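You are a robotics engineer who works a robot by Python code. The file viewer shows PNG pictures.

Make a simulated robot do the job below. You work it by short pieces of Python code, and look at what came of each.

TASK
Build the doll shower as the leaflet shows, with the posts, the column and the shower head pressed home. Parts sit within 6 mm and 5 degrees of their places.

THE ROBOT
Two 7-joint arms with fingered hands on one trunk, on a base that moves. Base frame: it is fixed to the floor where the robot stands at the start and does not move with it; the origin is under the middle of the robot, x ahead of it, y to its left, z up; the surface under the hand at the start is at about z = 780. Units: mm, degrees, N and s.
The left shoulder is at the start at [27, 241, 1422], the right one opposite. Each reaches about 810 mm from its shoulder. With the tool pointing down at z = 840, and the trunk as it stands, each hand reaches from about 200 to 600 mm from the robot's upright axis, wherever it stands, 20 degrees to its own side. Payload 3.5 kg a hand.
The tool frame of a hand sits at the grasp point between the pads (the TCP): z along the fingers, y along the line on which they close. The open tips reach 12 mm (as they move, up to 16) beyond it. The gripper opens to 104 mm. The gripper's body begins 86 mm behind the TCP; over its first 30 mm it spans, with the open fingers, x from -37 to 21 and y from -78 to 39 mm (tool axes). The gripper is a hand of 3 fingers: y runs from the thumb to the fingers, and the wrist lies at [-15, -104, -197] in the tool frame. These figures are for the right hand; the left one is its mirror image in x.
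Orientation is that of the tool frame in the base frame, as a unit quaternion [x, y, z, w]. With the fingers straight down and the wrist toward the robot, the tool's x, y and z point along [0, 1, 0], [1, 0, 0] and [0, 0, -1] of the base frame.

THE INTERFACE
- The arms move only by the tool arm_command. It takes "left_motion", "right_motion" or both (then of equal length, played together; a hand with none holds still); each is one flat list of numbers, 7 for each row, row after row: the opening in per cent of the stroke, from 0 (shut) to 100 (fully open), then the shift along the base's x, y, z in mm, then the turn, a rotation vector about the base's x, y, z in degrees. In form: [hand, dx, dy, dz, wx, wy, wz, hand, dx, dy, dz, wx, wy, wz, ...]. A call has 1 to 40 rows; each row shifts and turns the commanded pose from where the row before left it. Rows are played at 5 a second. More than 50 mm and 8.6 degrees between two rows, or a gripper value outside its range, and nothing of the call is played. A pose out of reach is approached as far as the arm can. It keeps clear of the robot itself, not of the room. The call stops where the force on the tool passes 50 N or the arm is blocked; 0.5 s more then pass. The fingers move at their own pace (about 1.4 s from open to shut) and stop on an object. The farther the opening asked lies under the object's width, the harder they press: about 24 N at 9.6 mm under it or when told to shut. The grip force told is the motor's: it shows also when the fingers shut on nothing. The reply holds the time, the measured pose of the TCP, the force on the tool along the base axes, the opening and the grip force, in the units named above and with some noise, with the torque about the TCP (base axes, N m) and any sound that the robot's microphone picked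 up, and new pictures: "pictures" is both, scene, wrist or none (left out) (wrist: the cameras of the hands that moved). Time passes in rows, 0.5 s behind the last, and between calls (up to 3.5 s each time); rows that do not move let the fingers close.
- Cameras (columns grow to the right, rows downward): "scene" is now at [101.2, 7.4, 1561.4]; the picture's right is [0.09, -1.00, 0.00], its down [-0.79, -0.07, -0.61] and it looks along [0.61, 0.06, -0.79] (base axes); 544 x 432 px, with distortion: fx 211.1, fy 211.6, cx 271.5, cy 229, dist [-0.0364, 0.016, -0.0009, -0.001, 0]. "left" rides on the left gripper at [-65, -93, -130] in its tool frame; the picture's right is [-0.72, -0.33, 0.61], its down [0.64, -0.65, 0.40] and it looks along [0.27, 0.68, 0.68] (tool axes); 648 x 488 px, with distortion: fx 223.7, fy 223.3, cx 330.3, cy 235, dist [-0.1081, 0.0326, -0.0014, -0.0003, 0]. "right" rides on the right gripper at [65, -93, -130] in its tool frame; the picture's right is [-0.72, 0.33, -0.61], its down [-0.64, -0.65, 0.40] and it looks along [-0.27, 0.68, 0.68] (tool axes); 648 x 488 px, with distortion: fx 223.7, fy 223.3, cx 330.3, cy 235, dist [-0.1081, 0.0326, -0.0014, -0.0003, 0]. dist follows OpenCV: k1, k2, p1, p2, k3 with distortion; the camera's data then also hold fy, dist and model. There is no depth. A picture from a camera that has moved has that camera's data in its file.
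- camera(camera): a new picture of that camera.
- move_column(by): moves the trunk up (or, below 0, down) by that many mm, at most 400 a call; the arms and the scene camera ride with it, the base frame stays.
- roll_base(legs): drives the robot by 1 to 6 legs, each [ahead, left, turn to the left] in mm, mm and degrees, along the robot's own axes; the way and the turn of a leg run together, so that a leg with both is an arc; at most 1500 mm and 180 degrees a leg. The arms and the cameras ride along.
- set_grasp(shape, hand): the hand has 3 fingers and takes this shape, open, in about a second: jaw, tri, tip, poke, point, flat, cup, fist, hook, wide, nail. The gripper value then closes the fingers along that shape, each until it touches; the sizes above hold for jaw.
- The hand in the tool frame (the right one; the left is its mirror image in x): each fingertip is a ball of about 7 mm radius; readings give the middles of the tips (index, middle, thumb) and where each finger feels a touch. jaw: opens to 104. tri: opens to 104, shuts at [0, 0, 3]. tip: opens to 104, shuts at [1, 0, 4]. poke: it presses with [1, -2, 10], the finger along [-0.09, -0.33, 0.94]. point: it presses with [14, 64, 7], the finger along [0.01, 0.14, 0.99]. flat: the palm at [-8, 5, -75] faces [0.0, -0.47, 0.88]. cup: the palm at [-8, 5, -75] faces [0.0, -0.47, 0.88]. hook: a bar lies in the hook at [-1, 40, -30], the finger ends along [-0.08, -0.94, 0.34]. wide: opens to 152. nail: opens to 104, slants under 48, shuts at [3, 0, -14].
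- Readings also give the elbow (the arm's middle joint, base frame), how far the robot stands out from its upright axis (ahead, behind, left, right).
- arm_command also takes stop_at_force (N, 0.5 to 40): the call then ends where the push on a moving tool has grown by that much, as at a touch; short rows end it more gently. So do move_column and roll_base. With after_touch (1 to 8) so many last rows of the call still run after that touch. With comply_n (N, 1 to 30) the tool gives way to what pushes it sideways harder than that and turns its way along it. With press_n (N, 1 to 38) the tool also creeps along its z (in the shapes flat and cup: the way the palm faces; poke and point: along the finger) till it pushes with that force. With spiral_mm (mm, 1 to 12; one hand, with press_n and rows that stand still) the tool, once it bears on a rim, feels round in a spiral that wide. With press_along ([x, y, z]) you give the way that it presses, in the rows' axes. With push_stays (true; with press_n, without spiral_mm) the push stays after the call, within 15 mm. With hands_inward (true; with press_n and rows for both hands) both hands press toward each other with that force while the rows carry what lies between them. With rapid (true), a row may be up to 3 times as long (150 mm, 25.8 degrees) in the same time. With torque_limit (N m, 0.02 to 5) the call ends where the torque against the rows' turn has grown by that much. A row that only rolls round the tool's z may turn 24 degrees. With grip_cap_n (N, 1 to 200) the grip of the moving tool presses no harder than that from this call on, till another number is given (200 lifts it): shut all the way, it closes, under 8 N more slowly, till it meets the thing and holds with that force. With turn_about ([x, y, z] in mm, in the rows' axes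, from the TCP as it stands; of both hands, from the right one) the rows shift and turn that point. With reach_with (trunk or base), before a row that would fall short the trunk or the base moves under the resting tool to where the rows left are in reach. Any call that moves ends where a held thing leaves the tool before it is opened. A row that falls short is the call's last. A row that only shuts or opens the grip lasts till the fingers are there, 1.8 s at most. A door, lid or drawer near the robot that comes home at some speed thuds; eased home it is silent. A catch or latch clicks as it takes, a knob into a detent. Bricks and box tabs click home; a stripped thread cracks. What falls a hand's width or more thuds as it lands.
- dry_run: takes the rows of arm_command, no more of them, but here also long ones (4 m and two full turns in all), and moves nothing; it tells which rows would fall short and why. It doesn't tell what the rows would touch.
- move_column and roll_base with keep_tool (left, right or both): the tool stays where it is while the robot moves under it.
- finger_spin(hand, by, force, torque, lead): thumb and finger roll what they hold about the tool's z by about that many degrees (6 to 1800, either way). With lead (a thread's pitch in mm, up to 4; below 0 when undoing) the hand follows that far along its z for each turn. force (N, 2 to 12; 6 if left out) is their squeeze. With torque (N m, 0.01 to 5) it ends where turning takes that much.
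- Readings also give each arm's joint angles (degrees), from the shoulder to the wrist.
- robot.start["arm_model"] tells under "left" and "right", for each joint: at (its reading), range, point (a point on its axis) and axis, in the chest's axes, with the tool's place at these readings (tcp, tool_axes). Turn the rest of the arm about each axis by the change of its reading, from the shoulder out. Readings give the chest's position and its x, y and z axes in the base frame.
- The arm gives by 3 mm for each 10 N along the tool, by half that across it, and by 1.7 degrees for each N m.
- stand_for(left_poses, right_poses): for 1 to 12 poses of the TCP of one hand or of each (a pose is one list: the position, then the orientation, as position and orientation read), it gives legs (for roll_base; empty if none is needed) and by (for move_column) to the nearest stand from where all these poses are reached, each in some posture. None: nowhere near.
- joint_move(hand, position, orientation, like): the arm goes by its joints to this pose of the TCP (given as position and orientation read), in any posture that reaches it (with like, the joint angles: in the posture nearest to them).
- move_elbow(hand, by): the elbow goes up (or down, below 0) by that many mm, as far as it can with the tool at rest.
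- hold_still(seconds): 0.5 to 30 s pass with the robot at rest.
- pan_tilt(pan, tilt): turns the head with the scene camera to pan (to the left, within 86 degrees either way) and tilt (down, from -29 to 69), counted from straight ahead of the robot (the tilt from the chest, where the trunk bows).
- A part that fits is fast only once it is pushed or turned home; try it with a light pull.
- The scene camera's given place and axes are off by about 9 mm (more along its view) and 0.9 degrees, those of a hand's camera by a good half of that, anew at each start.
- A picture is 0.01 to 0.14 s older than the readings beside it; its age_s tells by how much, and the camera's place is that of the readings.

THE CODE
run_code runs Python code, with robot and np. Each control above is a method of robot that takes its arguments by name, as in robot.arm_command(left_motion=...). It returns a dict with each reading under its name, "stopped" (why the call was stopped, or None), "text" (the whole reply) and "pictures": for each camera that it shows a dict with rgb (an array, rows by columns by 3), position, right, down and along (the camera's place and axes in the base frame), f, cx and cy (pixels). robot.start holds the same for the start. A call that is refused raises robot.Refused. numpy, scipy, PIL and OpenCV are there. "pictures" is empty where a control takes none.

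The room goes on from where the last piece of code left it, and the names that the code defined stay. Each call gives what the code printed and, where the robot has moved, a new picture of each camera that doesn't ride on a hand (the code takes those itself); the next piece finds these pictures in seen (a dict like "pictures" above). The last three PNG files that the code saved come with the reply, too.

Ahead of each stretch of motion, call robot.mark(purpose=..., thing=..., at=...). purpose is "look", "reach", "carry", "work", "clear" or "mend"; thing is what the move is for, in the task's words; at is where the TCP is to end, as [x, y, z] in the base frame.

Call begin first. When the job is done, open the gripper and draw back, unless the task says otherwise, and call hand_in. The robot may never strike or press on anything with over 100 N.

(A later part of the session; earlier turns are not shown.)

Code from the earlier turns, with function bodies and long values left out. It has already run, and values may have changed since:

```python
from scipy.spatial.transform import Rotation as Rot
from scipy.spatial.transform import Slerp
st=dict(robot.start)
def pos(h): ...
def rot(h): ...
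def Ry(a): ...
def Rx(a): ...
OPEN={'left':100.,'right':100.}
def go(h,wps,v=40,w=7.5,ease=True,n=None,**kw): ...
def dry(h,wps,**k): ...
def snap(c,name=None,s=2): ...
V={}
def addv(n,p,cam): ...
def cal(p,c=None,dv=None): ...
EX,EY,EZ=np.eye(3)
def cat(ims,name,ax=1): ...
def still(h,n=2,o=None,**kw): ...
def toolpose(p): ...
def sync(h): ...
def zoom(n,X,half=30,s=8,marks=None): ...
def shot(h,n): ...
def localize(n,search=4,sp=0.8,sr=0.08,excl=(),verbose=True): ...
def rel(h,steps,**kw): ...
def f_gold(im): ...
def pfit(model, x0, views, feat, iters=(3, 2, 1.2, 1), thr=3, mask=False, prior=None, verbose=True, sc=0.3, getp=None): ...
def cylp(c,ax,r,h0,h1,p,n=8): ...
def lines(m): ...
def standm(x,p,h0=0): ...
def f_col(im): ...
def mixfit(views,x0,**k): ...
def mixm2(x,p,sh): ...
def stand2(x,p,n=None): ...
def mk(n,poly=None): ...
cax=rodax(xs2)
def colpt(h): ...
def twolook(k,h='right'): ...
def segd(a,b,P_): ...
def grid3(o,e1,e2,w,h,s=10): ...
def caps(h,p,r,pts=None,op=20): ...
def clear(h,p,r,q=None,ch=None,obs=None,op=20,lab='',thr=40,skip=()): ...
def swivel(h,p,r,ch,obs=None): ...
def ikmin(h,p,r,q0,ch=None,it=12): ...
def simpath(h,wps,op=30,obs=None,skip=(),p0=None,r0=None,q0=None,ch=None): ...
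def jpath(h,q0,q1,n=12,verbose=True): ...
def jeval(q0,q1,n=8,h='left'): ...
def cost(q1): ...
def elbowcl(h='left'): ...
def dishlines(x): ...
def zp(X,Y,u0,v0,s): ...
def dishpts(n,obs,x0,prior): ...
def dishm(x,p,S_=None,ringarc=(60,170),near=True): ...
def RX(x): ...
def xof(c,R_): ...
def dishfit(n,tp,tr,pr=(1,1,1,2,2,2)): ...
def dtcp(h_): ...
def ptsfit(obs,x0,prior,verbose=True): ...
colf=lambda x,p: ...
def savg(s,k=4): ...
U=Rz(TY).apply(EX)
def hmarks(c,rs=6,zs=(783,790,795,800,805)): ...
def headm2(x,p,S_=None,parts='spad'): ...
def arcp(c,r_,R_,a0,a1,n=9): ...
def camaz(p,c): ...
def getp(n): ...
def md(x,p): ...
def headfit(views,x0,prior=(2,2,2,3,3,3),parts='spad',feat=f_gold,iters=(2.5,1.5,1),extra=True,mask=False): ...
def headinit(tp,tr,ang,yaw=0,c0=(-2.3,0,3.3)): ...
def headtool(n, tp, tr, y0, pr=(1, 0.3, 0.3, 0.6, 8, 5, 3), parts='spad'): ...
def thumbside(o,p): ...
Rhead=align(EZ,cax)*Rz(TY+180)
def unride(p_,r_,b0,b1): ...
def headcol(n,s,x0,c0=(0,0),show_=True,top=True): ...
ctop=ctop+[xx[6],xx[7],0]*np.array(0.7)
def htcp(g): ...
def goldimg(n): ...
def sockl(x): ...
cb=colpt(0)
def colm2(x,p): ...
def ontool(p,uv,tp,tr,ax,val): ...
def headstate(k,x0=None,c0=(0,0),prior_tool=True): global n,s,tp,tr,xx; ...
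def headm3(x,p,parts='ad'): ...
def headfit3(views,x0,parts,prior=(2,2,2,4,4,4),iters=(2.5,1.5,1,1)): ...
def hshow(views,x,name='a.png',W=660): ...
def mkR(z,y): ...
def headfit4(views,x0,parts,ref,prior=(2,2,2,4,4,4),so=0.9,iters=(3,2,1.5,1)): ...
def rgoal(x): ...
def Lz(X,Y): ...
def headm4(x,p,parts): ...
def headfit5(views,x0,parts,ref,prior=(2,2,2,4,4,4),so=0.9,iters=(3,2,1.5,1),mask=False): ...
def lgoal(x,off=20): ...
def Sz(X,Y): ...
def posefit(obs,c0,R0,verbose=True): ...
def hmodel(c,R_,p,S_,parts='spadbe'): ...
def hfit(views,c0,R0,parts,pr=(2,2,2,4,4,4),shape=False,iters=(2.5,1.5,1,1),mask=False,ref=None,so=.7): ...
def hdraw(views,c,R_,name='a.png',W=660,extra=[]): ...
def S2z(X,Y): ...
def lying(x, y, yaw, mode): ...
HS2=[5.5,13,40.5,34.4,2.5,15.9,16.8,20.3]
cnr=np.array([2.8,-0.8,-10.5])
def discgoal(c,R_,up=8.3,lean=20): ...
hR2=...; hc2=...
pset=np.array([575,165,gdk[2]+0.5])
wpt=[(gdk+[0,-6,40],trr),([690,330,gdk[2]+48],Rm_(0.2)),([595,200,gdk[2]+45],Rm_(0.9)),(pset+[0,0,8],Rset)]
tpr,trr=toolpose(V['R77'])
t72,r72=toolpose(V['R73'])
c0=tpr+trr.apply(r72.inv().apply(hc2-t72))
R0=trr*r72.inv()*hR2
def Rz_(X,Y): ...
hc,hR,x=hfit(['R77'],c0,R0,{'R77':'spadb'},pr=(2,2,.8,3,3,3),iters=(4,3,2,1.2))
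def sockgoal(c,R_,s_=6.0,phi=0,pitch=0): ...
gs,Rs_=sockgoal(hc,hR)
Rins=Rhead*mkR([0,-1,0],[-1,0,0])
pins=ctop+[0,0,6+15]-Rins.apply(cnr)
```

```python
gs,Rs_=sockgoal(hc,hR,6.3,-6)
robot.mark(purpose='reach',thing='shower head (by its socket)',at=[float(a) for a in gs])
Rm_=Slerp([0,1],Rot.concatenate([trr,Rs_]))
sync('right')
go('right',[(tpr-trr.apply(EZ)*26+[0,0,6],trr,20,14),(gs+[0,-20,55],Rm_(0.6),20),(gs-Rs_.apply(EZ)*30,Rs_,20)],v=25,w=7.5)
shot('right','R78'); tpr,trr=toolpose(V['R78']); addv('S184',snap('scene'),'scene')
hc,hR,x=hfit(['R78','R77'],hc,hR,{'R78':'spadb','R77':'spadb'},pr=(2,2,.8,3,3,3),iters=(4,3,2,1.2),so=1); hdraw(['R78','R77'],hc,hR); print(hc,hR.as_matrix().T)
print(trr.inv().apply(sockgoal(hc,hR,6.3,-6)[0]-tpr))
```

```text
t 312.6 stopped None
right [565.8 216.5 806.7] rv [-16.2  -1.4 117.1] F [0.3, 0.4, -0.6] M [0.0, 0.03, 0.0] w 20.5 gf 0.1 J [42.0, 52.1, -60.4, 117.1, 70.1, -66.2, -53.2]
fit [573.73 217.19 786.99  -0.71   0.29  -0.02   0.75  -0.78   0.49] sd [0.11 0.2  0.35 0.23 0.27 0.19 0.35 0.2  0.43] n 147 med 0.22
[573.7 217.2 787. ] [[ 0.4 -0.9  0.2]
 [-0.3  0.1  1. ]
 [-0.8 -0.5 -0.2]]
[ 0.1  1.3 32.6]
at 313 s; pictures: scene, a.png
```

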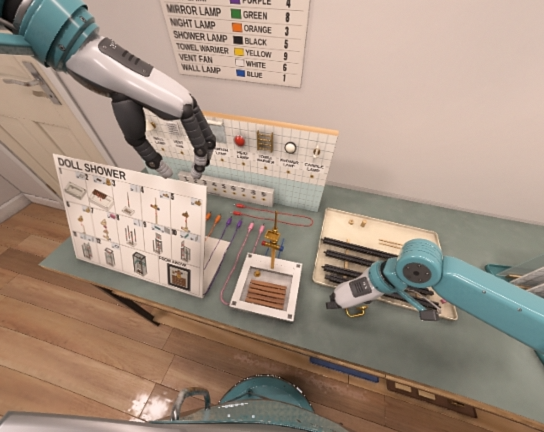

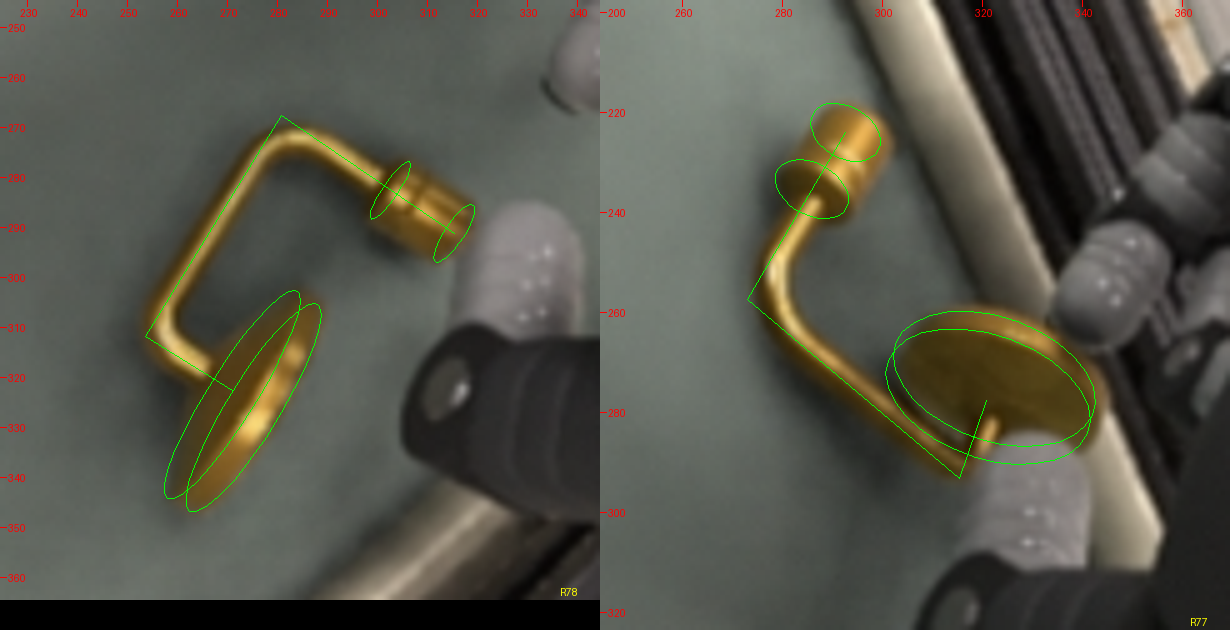

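```python
d=trr.apply([0.3,0.9,31.3]); OPEN['right']=18
rel('right',[d*.25,d*.25,d*.2,d*.12,d*.08,d*.05,d*.05,d*.03],stop_at_force=2.2)
shot('right','R79'); tpr,trr=toolpose(V['R79'])
hc2,hR2,x=hfit(['R79'],hc+[0,0,1],hR,{'R79':'spab'},pr=(2,2,.3,1,1,1),iters=(3,2,1.2))
hdraw(['R79'],hc2,hR2,W=800,extra=[tpr+trr.apply(t) for t in st['right_fingertips']]+[tpr+trr.apply(cnr)])
print('socket s=6.3 in tool',trr.inv().apply(hc2+hR2.apply([0,0,6.3])-tpr),st['right_fingertips'],tpr)
```

```text
t 315.1 stopped stopped in row 8 (right hand): the force on the tool changed by as much as was asked; the commanded pose now lies on the row's line, as far along as the tool got
right [572.7 214.1 777.1] rv [-16.2  -1.4 117. ] F [-0.1, -0.8, 2.1] M [0.03, -0.02, 0.01] w 18.5 gf 0.0 J [40.0, 50.6, -61.5, 111.9, 69.0, -63.0, -56.9]
  !! stopped in row 8 (right hand): the force on the tool changed by as much as was asked; the commanded pose now lies on the row's line, as far along as the tool got
  touch right [[5.0, 19.9, -7.1], None, None] tips [[3.1, 15.7, -14.6], [-8.1, -2.9, -46.5], [1.7, -17.0, -15.5]]
fit [574.56 218.18 787.91   0.51  -1.     1.36] sd [0.18 0.26 0.27 0.84 0.83 0.48] n 44 med 0.16
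socket s=6.3 in tool [ 2.7 -0.3 -9. ] [[3.1, 15.7, -14.6], [-8.1, -2.9, -46.5], [1.7, -17.0, -15.5]] [573.4 215.6 778. ]
at 315 s; pictures: scene, a.png
```

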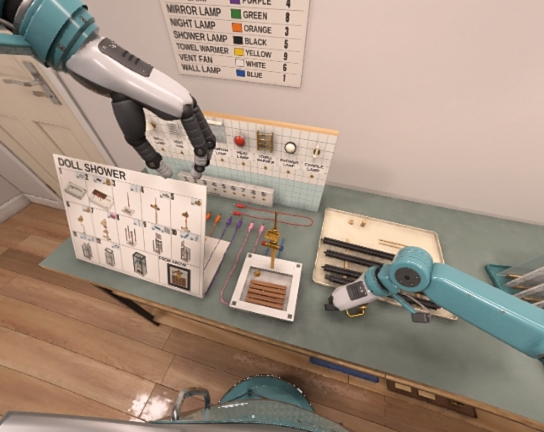

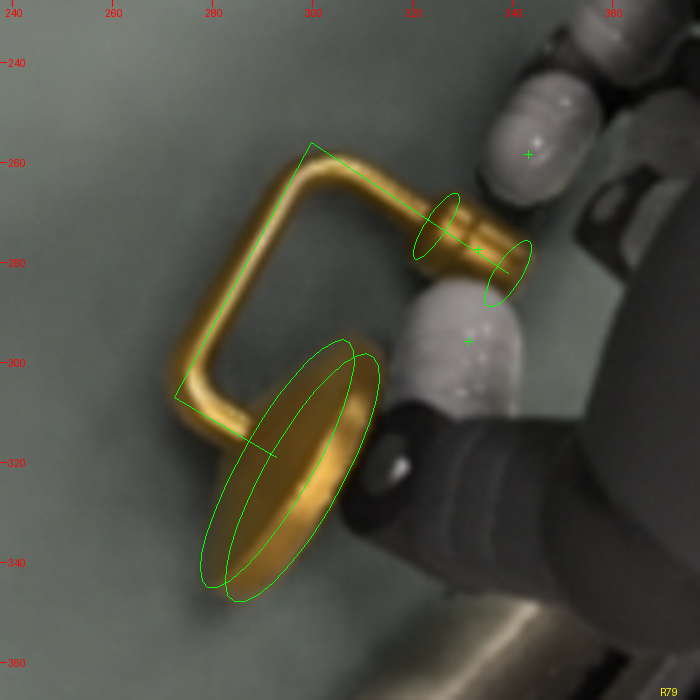

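```python
still('right',3,o=0,grip_cap_n=10,press_n=2.5,press_along=[0,0,-1])
shot('right','R80')
robot.mark(purpose='carry',thing='shower head',at=[float(a) for a in pins-[0,0,15]])
rel('right',[[0,0,4],[0,0,7],[0,0,9]])
shot('right','R81'); tpr,trr=toolpose(V['R81'])
cat([zoom('R80',[310,295],half=60,s=5),zoom('R81',[310,295],half=60,s=5)],'a.png')
```

```text
t 317.1 stopped None
right [574.  214.6 776.3] rv [-16.   -1.4 117. ] F [-1.0, 0.4, 2.2] M [0.0, 0.04, 0.01] w 6.1 gf 10.0 J [39.9, 50.5, -61.6, 111.7, 69.0, -62.8, -57.1]
  touch right [[0.9, 3.6, -8.5], None, [0.7, -7.1, -12.1]] tips [[4.0, 9.1, -14.2], [-8.6, -3.6, -57.0], [2.8, -13.4, -16.2]]
t 318.1 stopped None
right [574. 215. 796.] rv [-16.1  -1.3 117. ] F [-0.3, 0.3, -0.2] M [-0.02, -0.02, -0.03] w 6.0 gf 9.8 J [41.2, 51.5, -60.6, 114.3, 70.0, -64.8, -55.4]
  touch right [[-0.2, 2.5, -9.1], None, [1.3, -6.4, -10.2]] tips [[3.7, 8.0, -14.1], [-8.1, -2.1, -57.2], [2.6, -13.1, -15.1]]
at 318 s; pictures: scene, a.png
```

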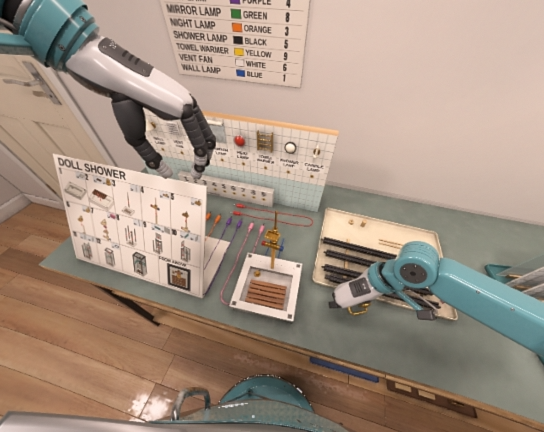

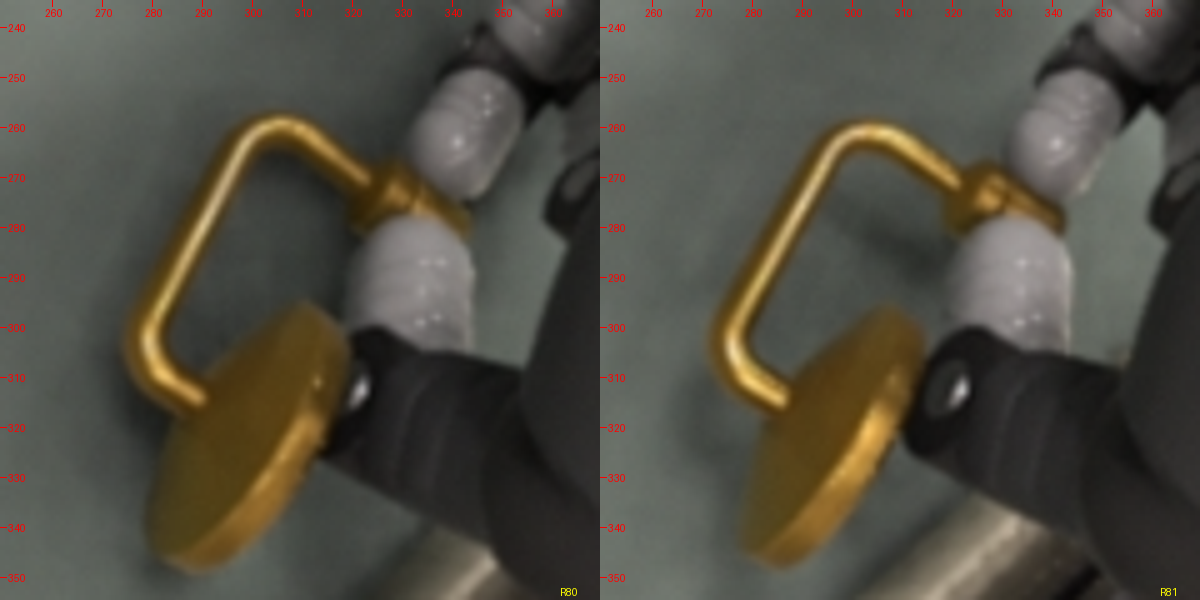

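```python
t79,r79=toolpose(V['R79']); c0=tpr+trr.apply(r79.inv().apply(hc2-t79)); R0=trr*r79.inv()*hR2
def Rz_(X,Y): return (260+(X-653)/5,240+(Y-27)/5)
ob=[('R81',(0,0,13),Rz_(975,197),1),('R81',(0,0,0),Rz_(1052,232),.3),('R81',(2.5,0,31.8),Rz_(868,135),1),('R81',(38,0,31.8),Rz_(732,352),1),('R81',(40.5,0,18.5),Rz_(835,437),1),('R81',(40.5,0,25),Rz_(790,408),.7)]
c1,R1=posefit(ob,c0,R0)
hc,hR,x=hfit(['R81'],c1,R1,{'R81':'pad'},pr=(2,2,2,3,3,3),iters=(3,2,1.2))
print('socket in tool',trr.inv().apply(hc+hR.apply([0,0,6.3])-tpr),np.degrees((R0.inv()*hR).as_rotvec()))
hdraw(['R81'],hc,hR,W=700)
shot('left','L82'); localize('L82'); localize('S184')
def colfit(views,x0=(10,-20,0,0),rng=((185,226),(10,100))):
    def md(x,p):
        ax=np.array([x[0],x[1],1000.]); ax/=np.linalg.norm(ax); c=cb+[x[2],x[3],0]
        return cylp(c,ax,1.9,*rng[0],p,12)+cylp(c,ax,4.5,*rng[1],p,16)
    x=pfit(md,x0,views,f_gold,iters=(4,3,2,1),thr=5,prior=[40,40,.5,.5]); ax=np.array([x[0],x[1],1000.]); ax/=np.linalg.norm(ax); return cb+[x[2],x[3],0],ax
cb2,cax2=colfit(['L82','S184','R70'],(0,-10,0,0)); print(cb2,cax2,cb2+cax2*231.5,ctop)
cat([zoom(k,cb2+cax2*150,half=h_,s=s_,marks=[np.array([cb2,cb2+cax2*231.5])]) for k,h_,s_ in (('L82',70,4),('S184',40,7))],'b.png')
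```

```text
[ 1.   0.2  0.2  1.  -1.5 -0.5  1.7  0.4 -0.6 -0.1 -1.  -0.3]
fit [574.99 216.97 804.3    2.24   4.62   1.86] sd [0.14 0.25 0.45 0.35 0.43 0.33] n 58 med 0.22
socket in tool [ 2.  -0.2 -7.6] [-2.1 -0.4  1. ]
loc L82 203 med 0.19 [-0.45 -0.23  0.27 -0.05  0.01 -0.02] sd [0.21 0.24 0.13]
loc S184 388 med 0.09 [-0.25  0.16 -0.04  0.02  0.    0.  ] sd [0.21 0.23 0.13]
fit [  7.31 -14.62  -0.75   0.08] sd [0.93 1.34 0.14 0.22] n 132 med 0.25
[602.7 429.3 802.8] [ 0. -0.  1.] [ 604.4  425.9 1034.3] [ 601.2  433.  1034.3]
at 318 s; pictures: a.png, b.png
```

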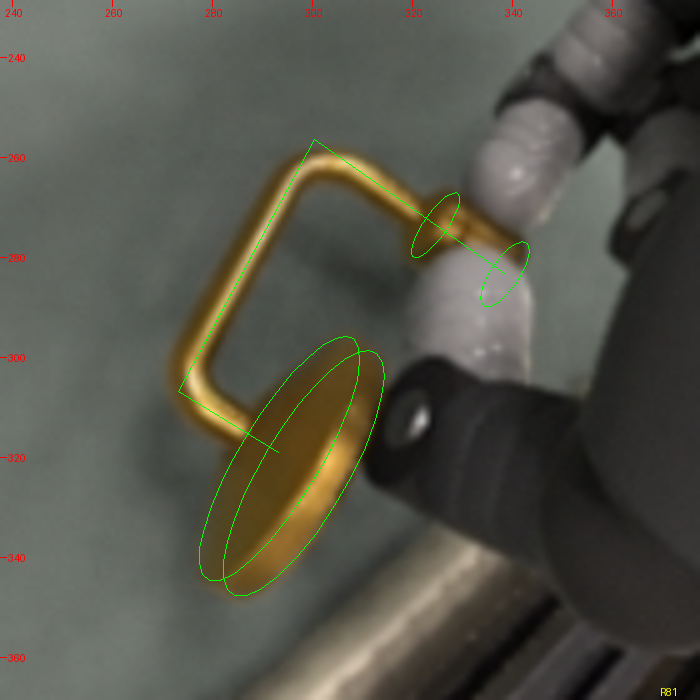

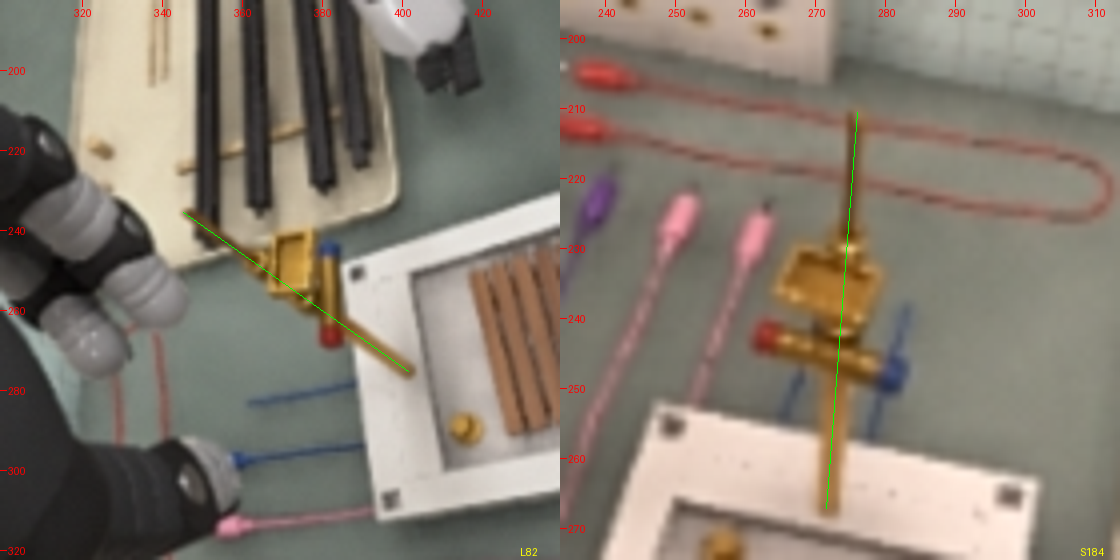

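```python
print(st.keys())
print(hc,hR.as_matrix(),tpr,trr.as_matrix())
```

```text
dict_keys(['stopped', 'text', 'clock', 'left_position', 'left_orientation', 'left_wrist_force', 'left_moment', 'left_grip_width', 'left_finger_force', 'left_shape', 'left_fingertips', 'left_joint angles', 'left_elbow', 'right_position', 'right_orientation', 'right_wrist_force', 'right_moment', 'right_grip_width', 'right_finger_force', 'right_shape', 'right_fingertips', 'right_joint angles', 'right_elbow', 'trunk travel left (down, up)', 'robot x, y, heading', 'stands out', 'chest position', 'chest axes', 'head pan, tilt', 'pictures', 'arm_model', "left joints allow a turn about the tool's z of", "right joints allow a turn about the tool's z of", 'right_touch', 'stopped in row 5 (right hand)', 'left_mean force', 'right_mean force', 'stopped in row 9 (right hand)', 'stopped in row 8 (right hand)', 'stopped in row 4 (right hand)', 'right hand out of reach, approached as far as the arm can', 'stopped in row 7 (right hand)', 'heard', 'stopped in row 16 (right hand)', 'left hand out of reach, approached as far as the arm can', 'left_touch', 'stopped in row 7 (left hand)', 'stopped in row 4 (left hand)', 'stopped in row 8 (left hand)'])
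[575.  217.  804.3] [[ 0.4 -0.3 -0.8]
 [-0.9  0.1 -0.5]
 [ 0.2  1.  -0.2]] [572.9 214.2 795.9] [[-0.9 -0.4  0.2]
 [-0.5  0.9 -0.1]
 [-0.1 -0.2 -1. ]]
at 318 s; pictures: none, as the robot has not moved
```

```python
head_t=(trr.inv().apply(hc-tpr), trr.inv()*hR)
print(head_t[0]); print(head_t[1].as_matrix().round(3))
print(cb2,cax2, cb2+cax2*231.5, ctop, cax, cb)
p=snap('scene','a.png',2); q=snap('right','b.png',2); l=snap('left','c.png',2)
```

```text
[-4.3 -0.1 -8.1]
[[-0.   0.1  1. ]
 [-1.   0.  -0. ]
 [-0.  -1.   0.1]]
[602.7 429.3 802.8] [ 0. -0.  1.] [ 604.4  425.9 1034.3] [ 601.2  433.  1034.3] [-0.  0.  1.] [603.4 429.2 802.8]
at 318 s; pictures: a.png, b.png, c.png
```

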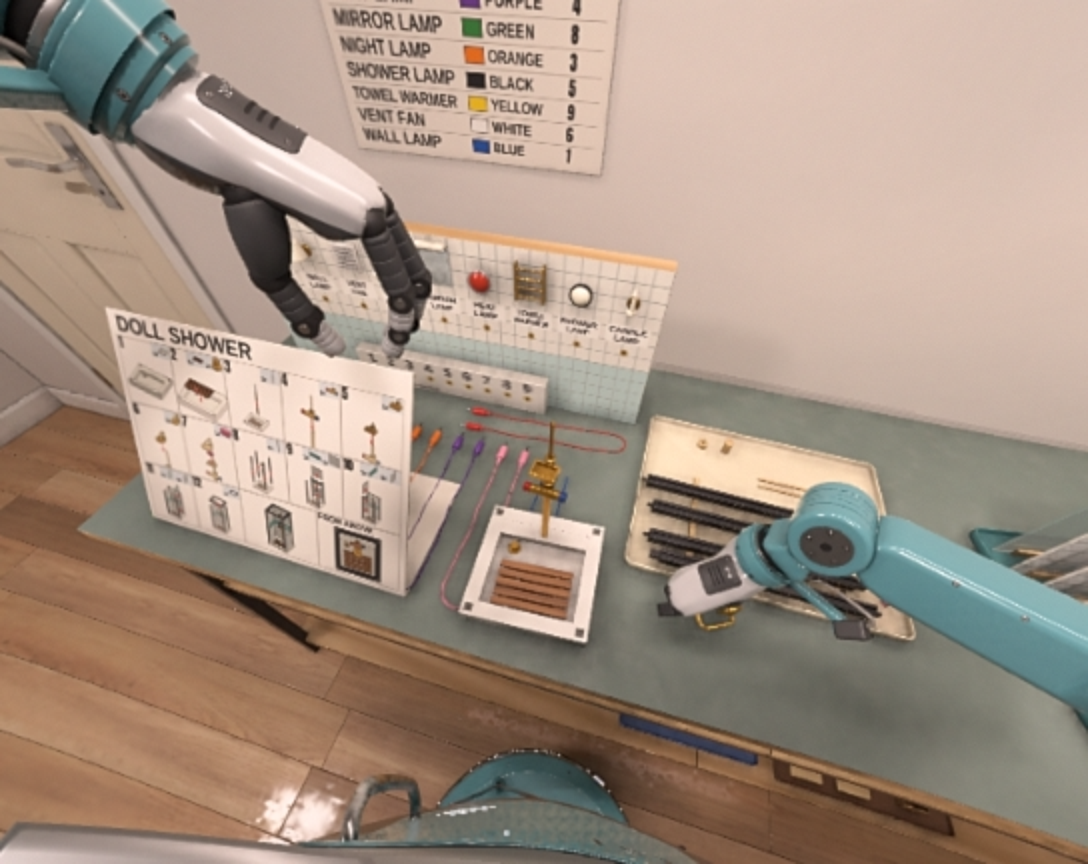

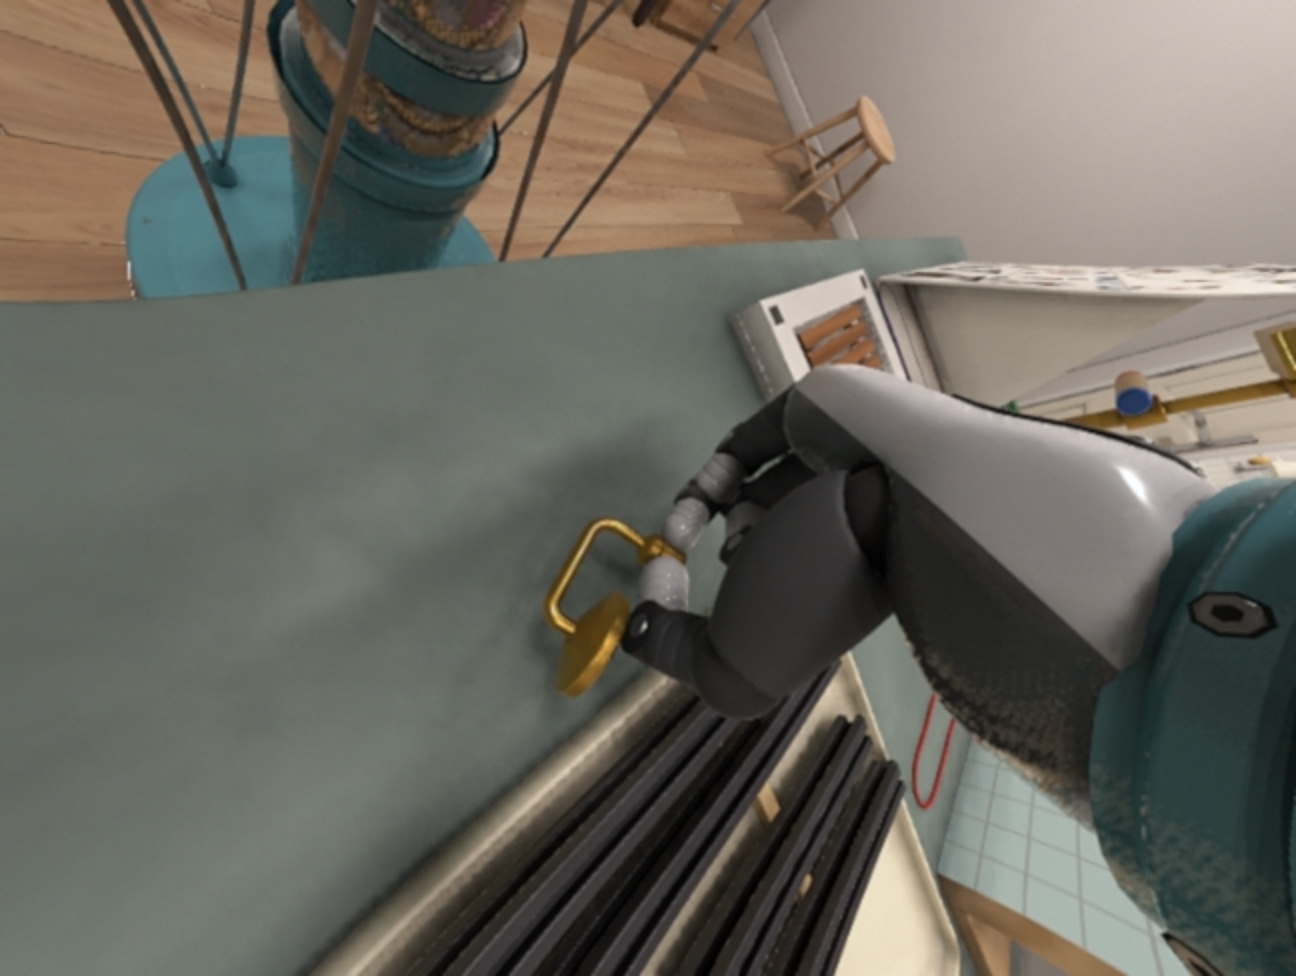

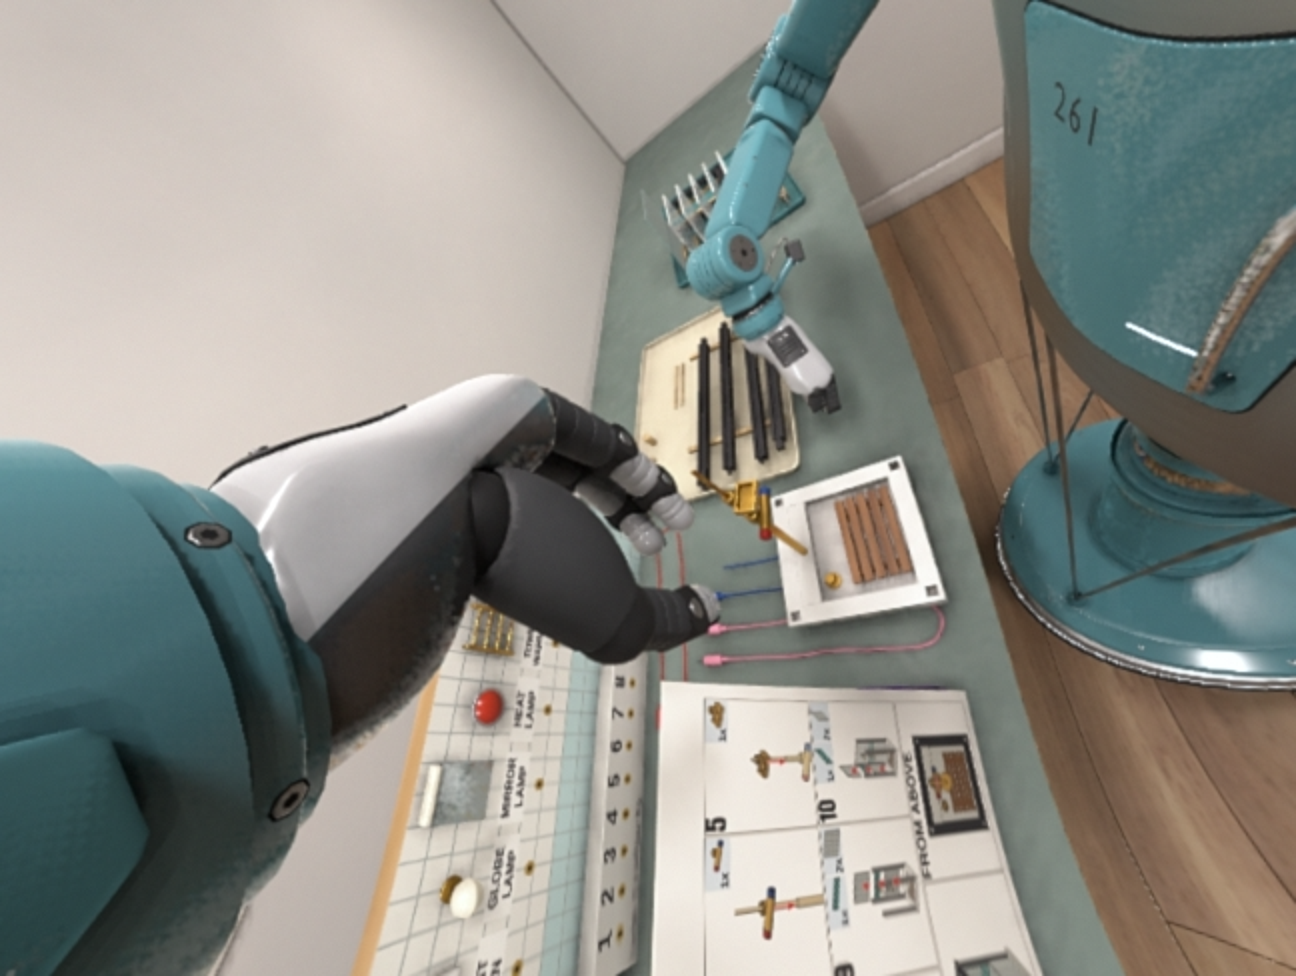

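```python
np.set_printoptions(precision=2,suppress=True)
cb=cb2.copy(); cax=cax2.copy(); ctop=cb+cax*231.5
ex_=-U-cax*(-U@cax); ex_/=np.linalg.norm(ex_)
Rhead=Rot.from_matrix(np.array([ex_,np.cross(cax,ex_),cax]).T)
def headtool(c,R_=None):
    R_=Rhead if R_ is None else R_
    Rt=R_*head_t[1].inv(); return c-Rt.apply(head_t[0]),Rt
pA,RA=headtool(ctop+cax*8)
print(pA,RA.as_matrix(),cax)
p0=pos('right'); r0=rot('right')
sl=Slerp([0,1],Rot.concatenate([r0,RA]))
wps=[(p0+[0,5,60],sl(0.1)),(pA+[-5,-90,25],sl(0.9)),(pA+[0,-25,15],RA),(pA,RA)]
x=dry('right',wps)
```

```text
[ 603.98  433.43 1047.33] [[ 0.03  1.   -0.08]
 [-0.09  0.09  0.99]
 [ 1.   -0.02  0.09]] [ 0.01 -0.01  1.  ]
every row is in reach
right fingertips at the last pose, as now bent (base frame): [[613.0, 420.0, 1049.0], [606.0, 376.0, 1034.0], [592.0, 417.0, 1049.0]]
at 318 s; pictures: scene
```

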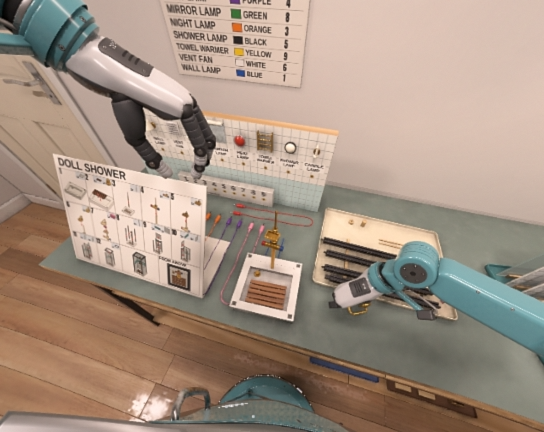

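```python
pA,RA=headtool(ctop+cax*10)
robot.mark(purpose='carry',thing='shower head',at=list(map(float,pA)))
wps=[(p0+[0,5,60],sl(0.1),None,30),(pA+[-5,-90,25],sl(0.9),None,30),(pA+[0,-25,12],RA,None,22),(pA,RA,None,12)]
r=go('right',wps,v=30,w=6)
print(r['text'][:900])
n,s,tp,tr=twolook(85,'right')
shot('left','L85'); localize('L85')
c0=tp+tr.apply(head_t[0]); R0=tr*head_t[1]
hdraw([n,s,'L85'],c0,R0,extra=[np.array([cb+cax*180,ctop])])
```

```text
t 324.4 stopped None
right [ 603.2  433.2 1048.2] rv [95.21  4.74  3.1 ] F [0.0, 0.9, -0.2] M [0.0, -0.02, 0.01] w 5.2 gf 9.9 J [44.4, 40.4, -71.6, 123.2, 138.3, 30.3, 0.9]
  touch right [[0.2, 2.5, -10.5], None, [2.3, -6.5, -11.0]] tips [[3.7, 8.0, -14.1], [-7.9, -1.4, -58.8], [2.0, -12.4, -15.0]]
clock: 324.4
left_position: [520.1, 542.6, 1160.8]
left_orientation: [0.966, 0.26, 0.001, 0.0]
left_wrist_force: [0.4, 0.9, 0.6]
left_moment: [0.01, -0.02, -0.02]
left_grip_width: 25.0
left_finger_force: 0.2
left_shape: tri
left_fingertips: [[-8.9, 19.9, 4.4], [9.4, 20.1, 3.0], [0.0, -19.8, 2.8]]
left_joint angles: [103.3, 55.4, -65.7, 117.1, 112.2, -77.3, -7.3]
left_elbow: [304.0, 821.1, 1235.3]
right_position: [603.2, 433.2, 1048.2]
right_orientation: [-0.459, -0.493, -0.496, 0.548]
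right_wrist_force: [0.0, 0.9, -0.2]
right_moment: [0.0, -0.02, 0.01]
right_grip_width: 5.2
right_finger_force: 9.9
right_shape: nail
right_fingertips: [[3.7, 8.0, -14.1], [-7.9, -1.4, -58.8], [2.0, -12.4, -15.0]]
right_touch: [[0.2, 2.5, -10.5], -, [2.3, -6.5, -11.0]]
right_joint angles: [44.4, 40.4, -71.6, 123.2, 138.3, 30.3, 0.9]
right_elbow: [487.7, -50.1, 1009.2]
right joints allow a turn about the tool
loc R85 150 med 0.08 [ 0.19  0.08 -0.74 -0.09  0.15  0.08] sd [0.18 0.23 0.08]
loc S185 373 med 0.09 [-0.03  0.2  -0.08  0.02 -0.01  0.01] sd [0.21 0.23 0.13]
loc L85 202 med 0.18 [-0.5  -0.2   0.31 -0.05  0.   -0.03] sd [0.21 0.24 0.13]
at 324 s; pictures: scene, a.png
```

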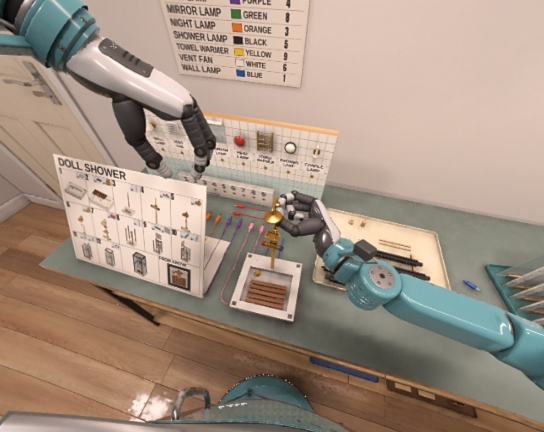

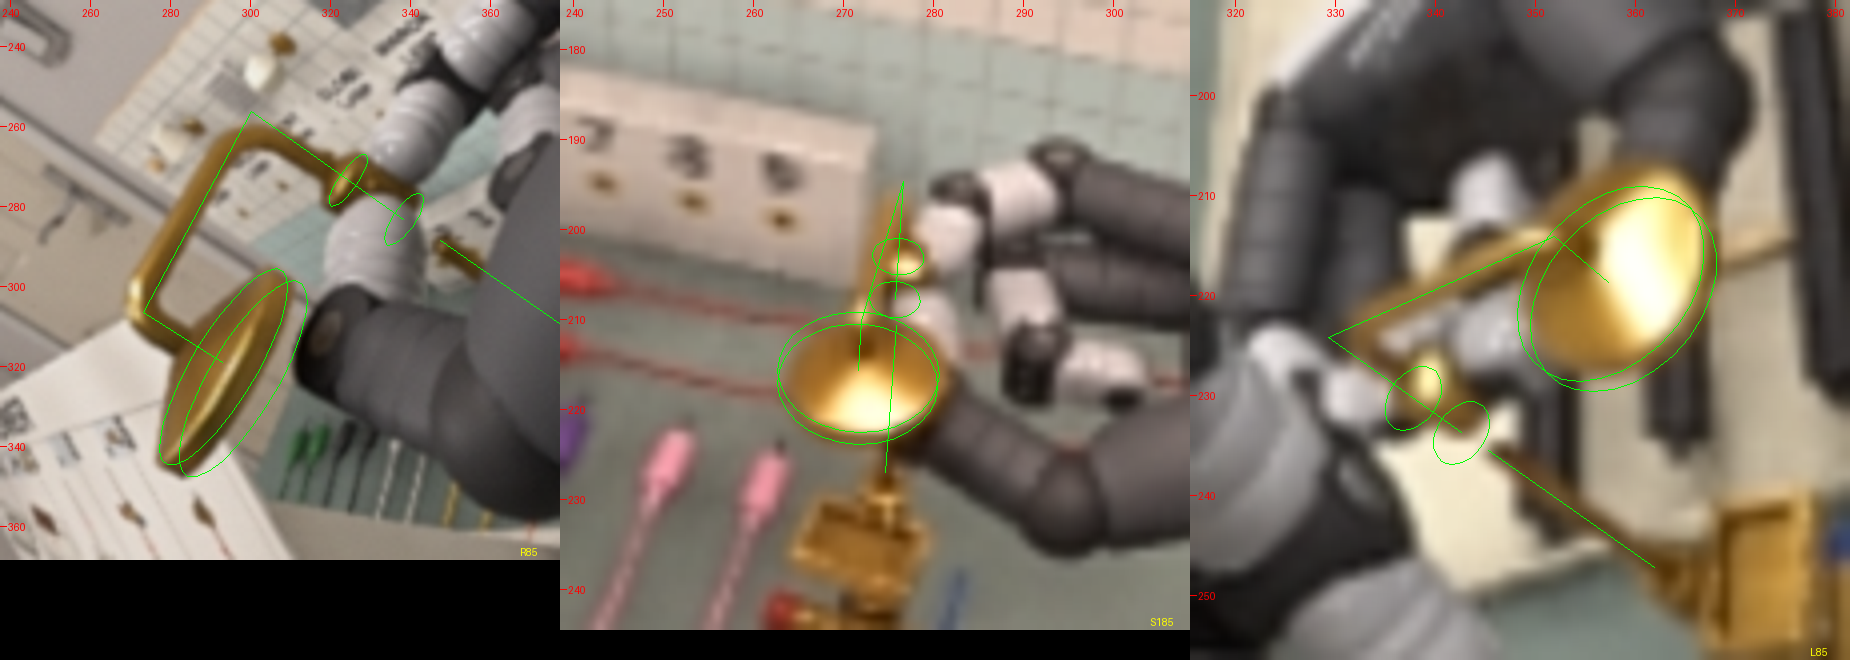

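```python
cat([zoom('R85',ctop+[0,0,12],half=36,s=9),zoom('L85',ctop+[0,0,12],half=22,s=15),zoom('S185',ctop+[0,0,5],half=20,s=16)],'a.png')
```

```text
at 324 s; pictures: a.png
```

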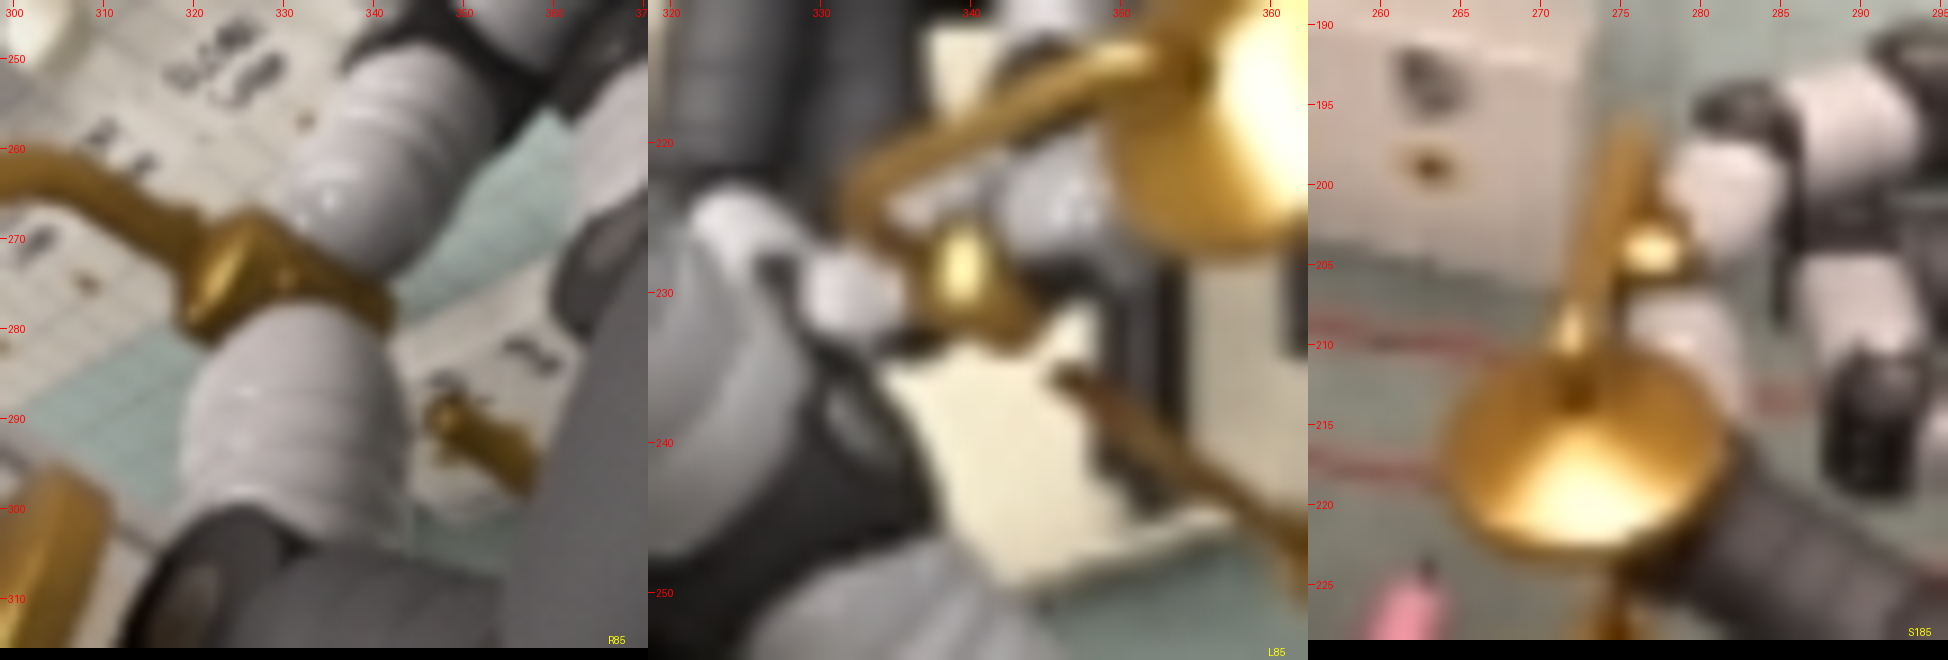

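```python
def hcfit(views,c0,R0,parts,ct0,colr,pr=(2,2,2,4,4,4),iters=(3,2,1.2,1),so=.8,draw=True,pc=1.5):
    ps={k:cal(k) for k in views}; ref=views[0]; oth=views[1:]
    def gp(k): p=dict(ps[k]); p['nm']=k; return p
    def md(x,p):
        k=p['nm']; o=0 if k==ref else x[8+3*oth.index(k):11+3*oth.index(k)]
        out=hmodel(x[:3]+o,Rot.from_rotvec(np.radians(x[3:6]))*R0,p,HS2,parts[k])
        ct=ct0+[x[6],x[7],0]; ax=ct-cb; ax/=np.linalg.norm(ax)
        if colr.get(k): out+=cylp(ct+o,ax,1.9,*colr[k],p,10)
        return out
    x=pfit(md,np.r_[c0,0,0,0,0,0,np.zeros(3*len(oth))],views,f_gold,iters=iters,thr=5,prior=list(pr)+[pc,pc]+[so]*(3*len(oth)),getp=gp)
    c=x[:3]; R_=Rot.from_rotvec(np.radians(x[3:6]))*R0; ct=ct0+[x[6],x[7],0]
    d=c-ct; print('socket-top',d,'axis',R_.apply(EZ),'yaw',np.degrees(np.arctan2(*R_.apply(EX)[1::-1])))
    if draw:
        ims=[]
        for k in views:
            p=gp(k); o=0 if k==ref else x[8+3*oth.index(k):11+3*oth.index(k)]
            cc=c+R_.apply([20,0,10]); half=int(42*p['f']/np.linalg.norm(cc-p['position']))+4
            ims.append(zoom(k,cc,half=half,s=max(2,int(660/2/half)),marks=lines(md(x,p))+[c+o,ct+o]))
        cat(ims,'a.png')
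    return c,R_,ct,x
c1,R1,ct1,x1=hcfit(['R85','L85','S185'],c0,R0,{'R85':'spad','L85':'spad','S185':'ad'},ctop,{'R85':(-12,-2),'L85':(-40,-2),'S185':(-52,-42)})
print(c0,c1,ct1)
```

```text
fit [ 602.65  425.16 1042.51   -2.93    1.96    2.68   -0.3     0.17   -1.22    0.01   -0.34   -1.09   -0.78   -1.05] sd [0.24 0.38 0.1  0.42 0.26 0.33 0.24 0.41 0.4  0.52 0.54 0.51 0.34 0.59] n 206 med 0.27
socket-top [-1.43 -0.93  8.2 ] axis [0.04 0.04 1.  ] yaw -170.9285861977125
[ 604.02  426.48 1042.51] [ 602.65  425.16 1042.51] [ 604.08  426.09 1034.31]
at 324 s; pictures: a.png
```

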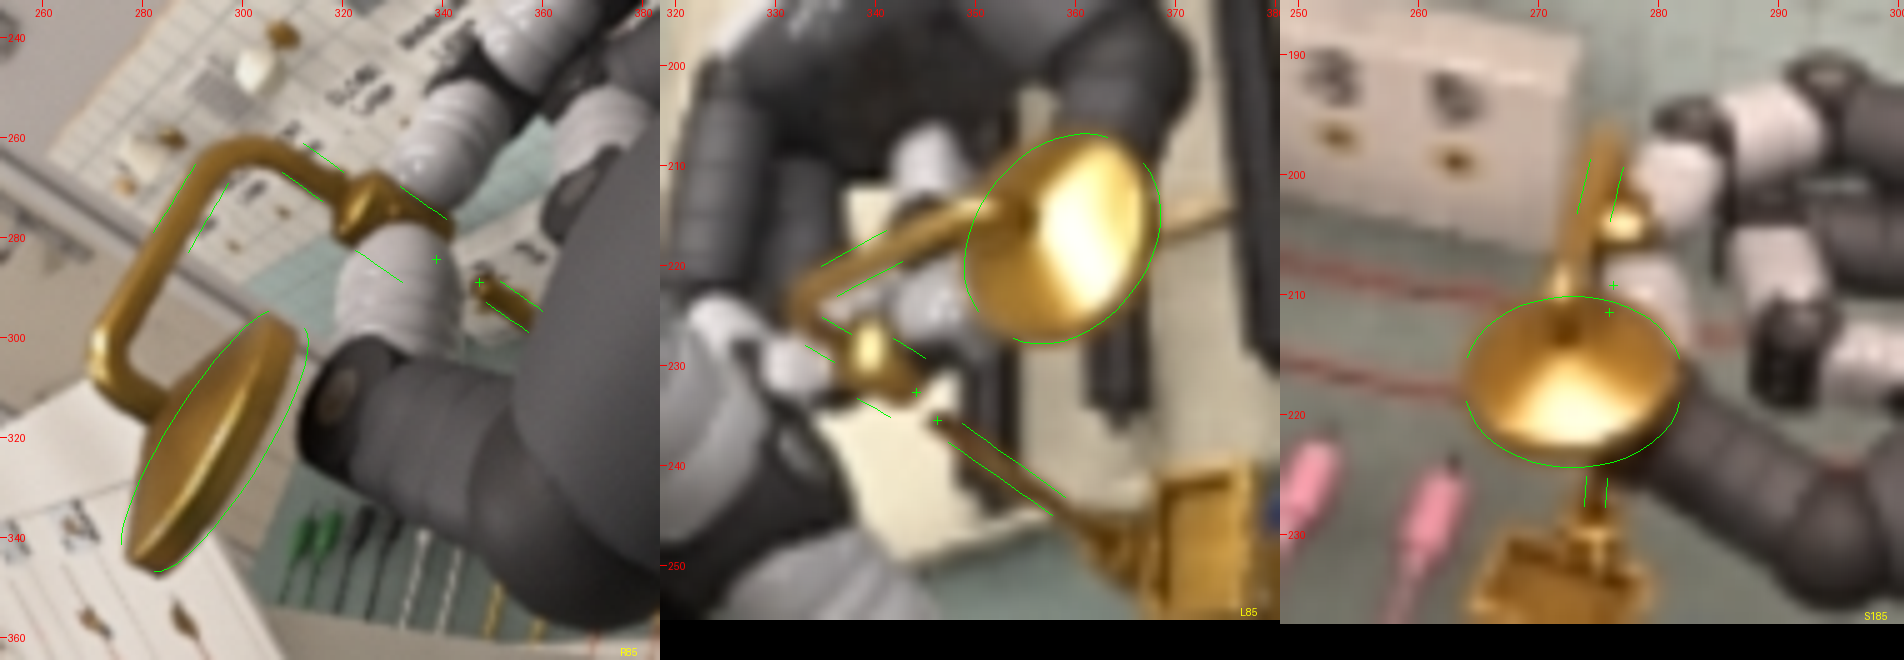

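```python
for parts in [{'R85':'spade','L85':'spad','S185':'ad'}]:
    R0b=Rx(-5)*R1
    c1,R1,ct1,x1=hcfit(['R85','L85','S185'],c1,R0b,parts,ctop,{'R85':(-12,-2),'L85':(-40,-2),'S185':(-52,-42)},pr=(3,3,3,8,8,8),iters=(4,3,2,1.2,1))
print(c1,ct1)
```

```text
fit [ 602.09  423.78 1044.02    2.22   -1.31   -0.23   -0.47   -0.11   -0.57    0.24   -0.37   -0.63   -0.63   -1.05] sd [0.26 0.42 0.11 0.32 0.23 0.28 0.28 0.47 0.41 0.56 0.55 0.51 0.38 0.59] n 209 med 0.23
socket-top [-1.82 -2.04  9.71] axis [0.01 0.08 1.  ] yaw -171.3207207340693
[ 602.09  423.78 1044.02] [ 603.91  425.81 1034.31]
at 324 s; pictures: a.png
```

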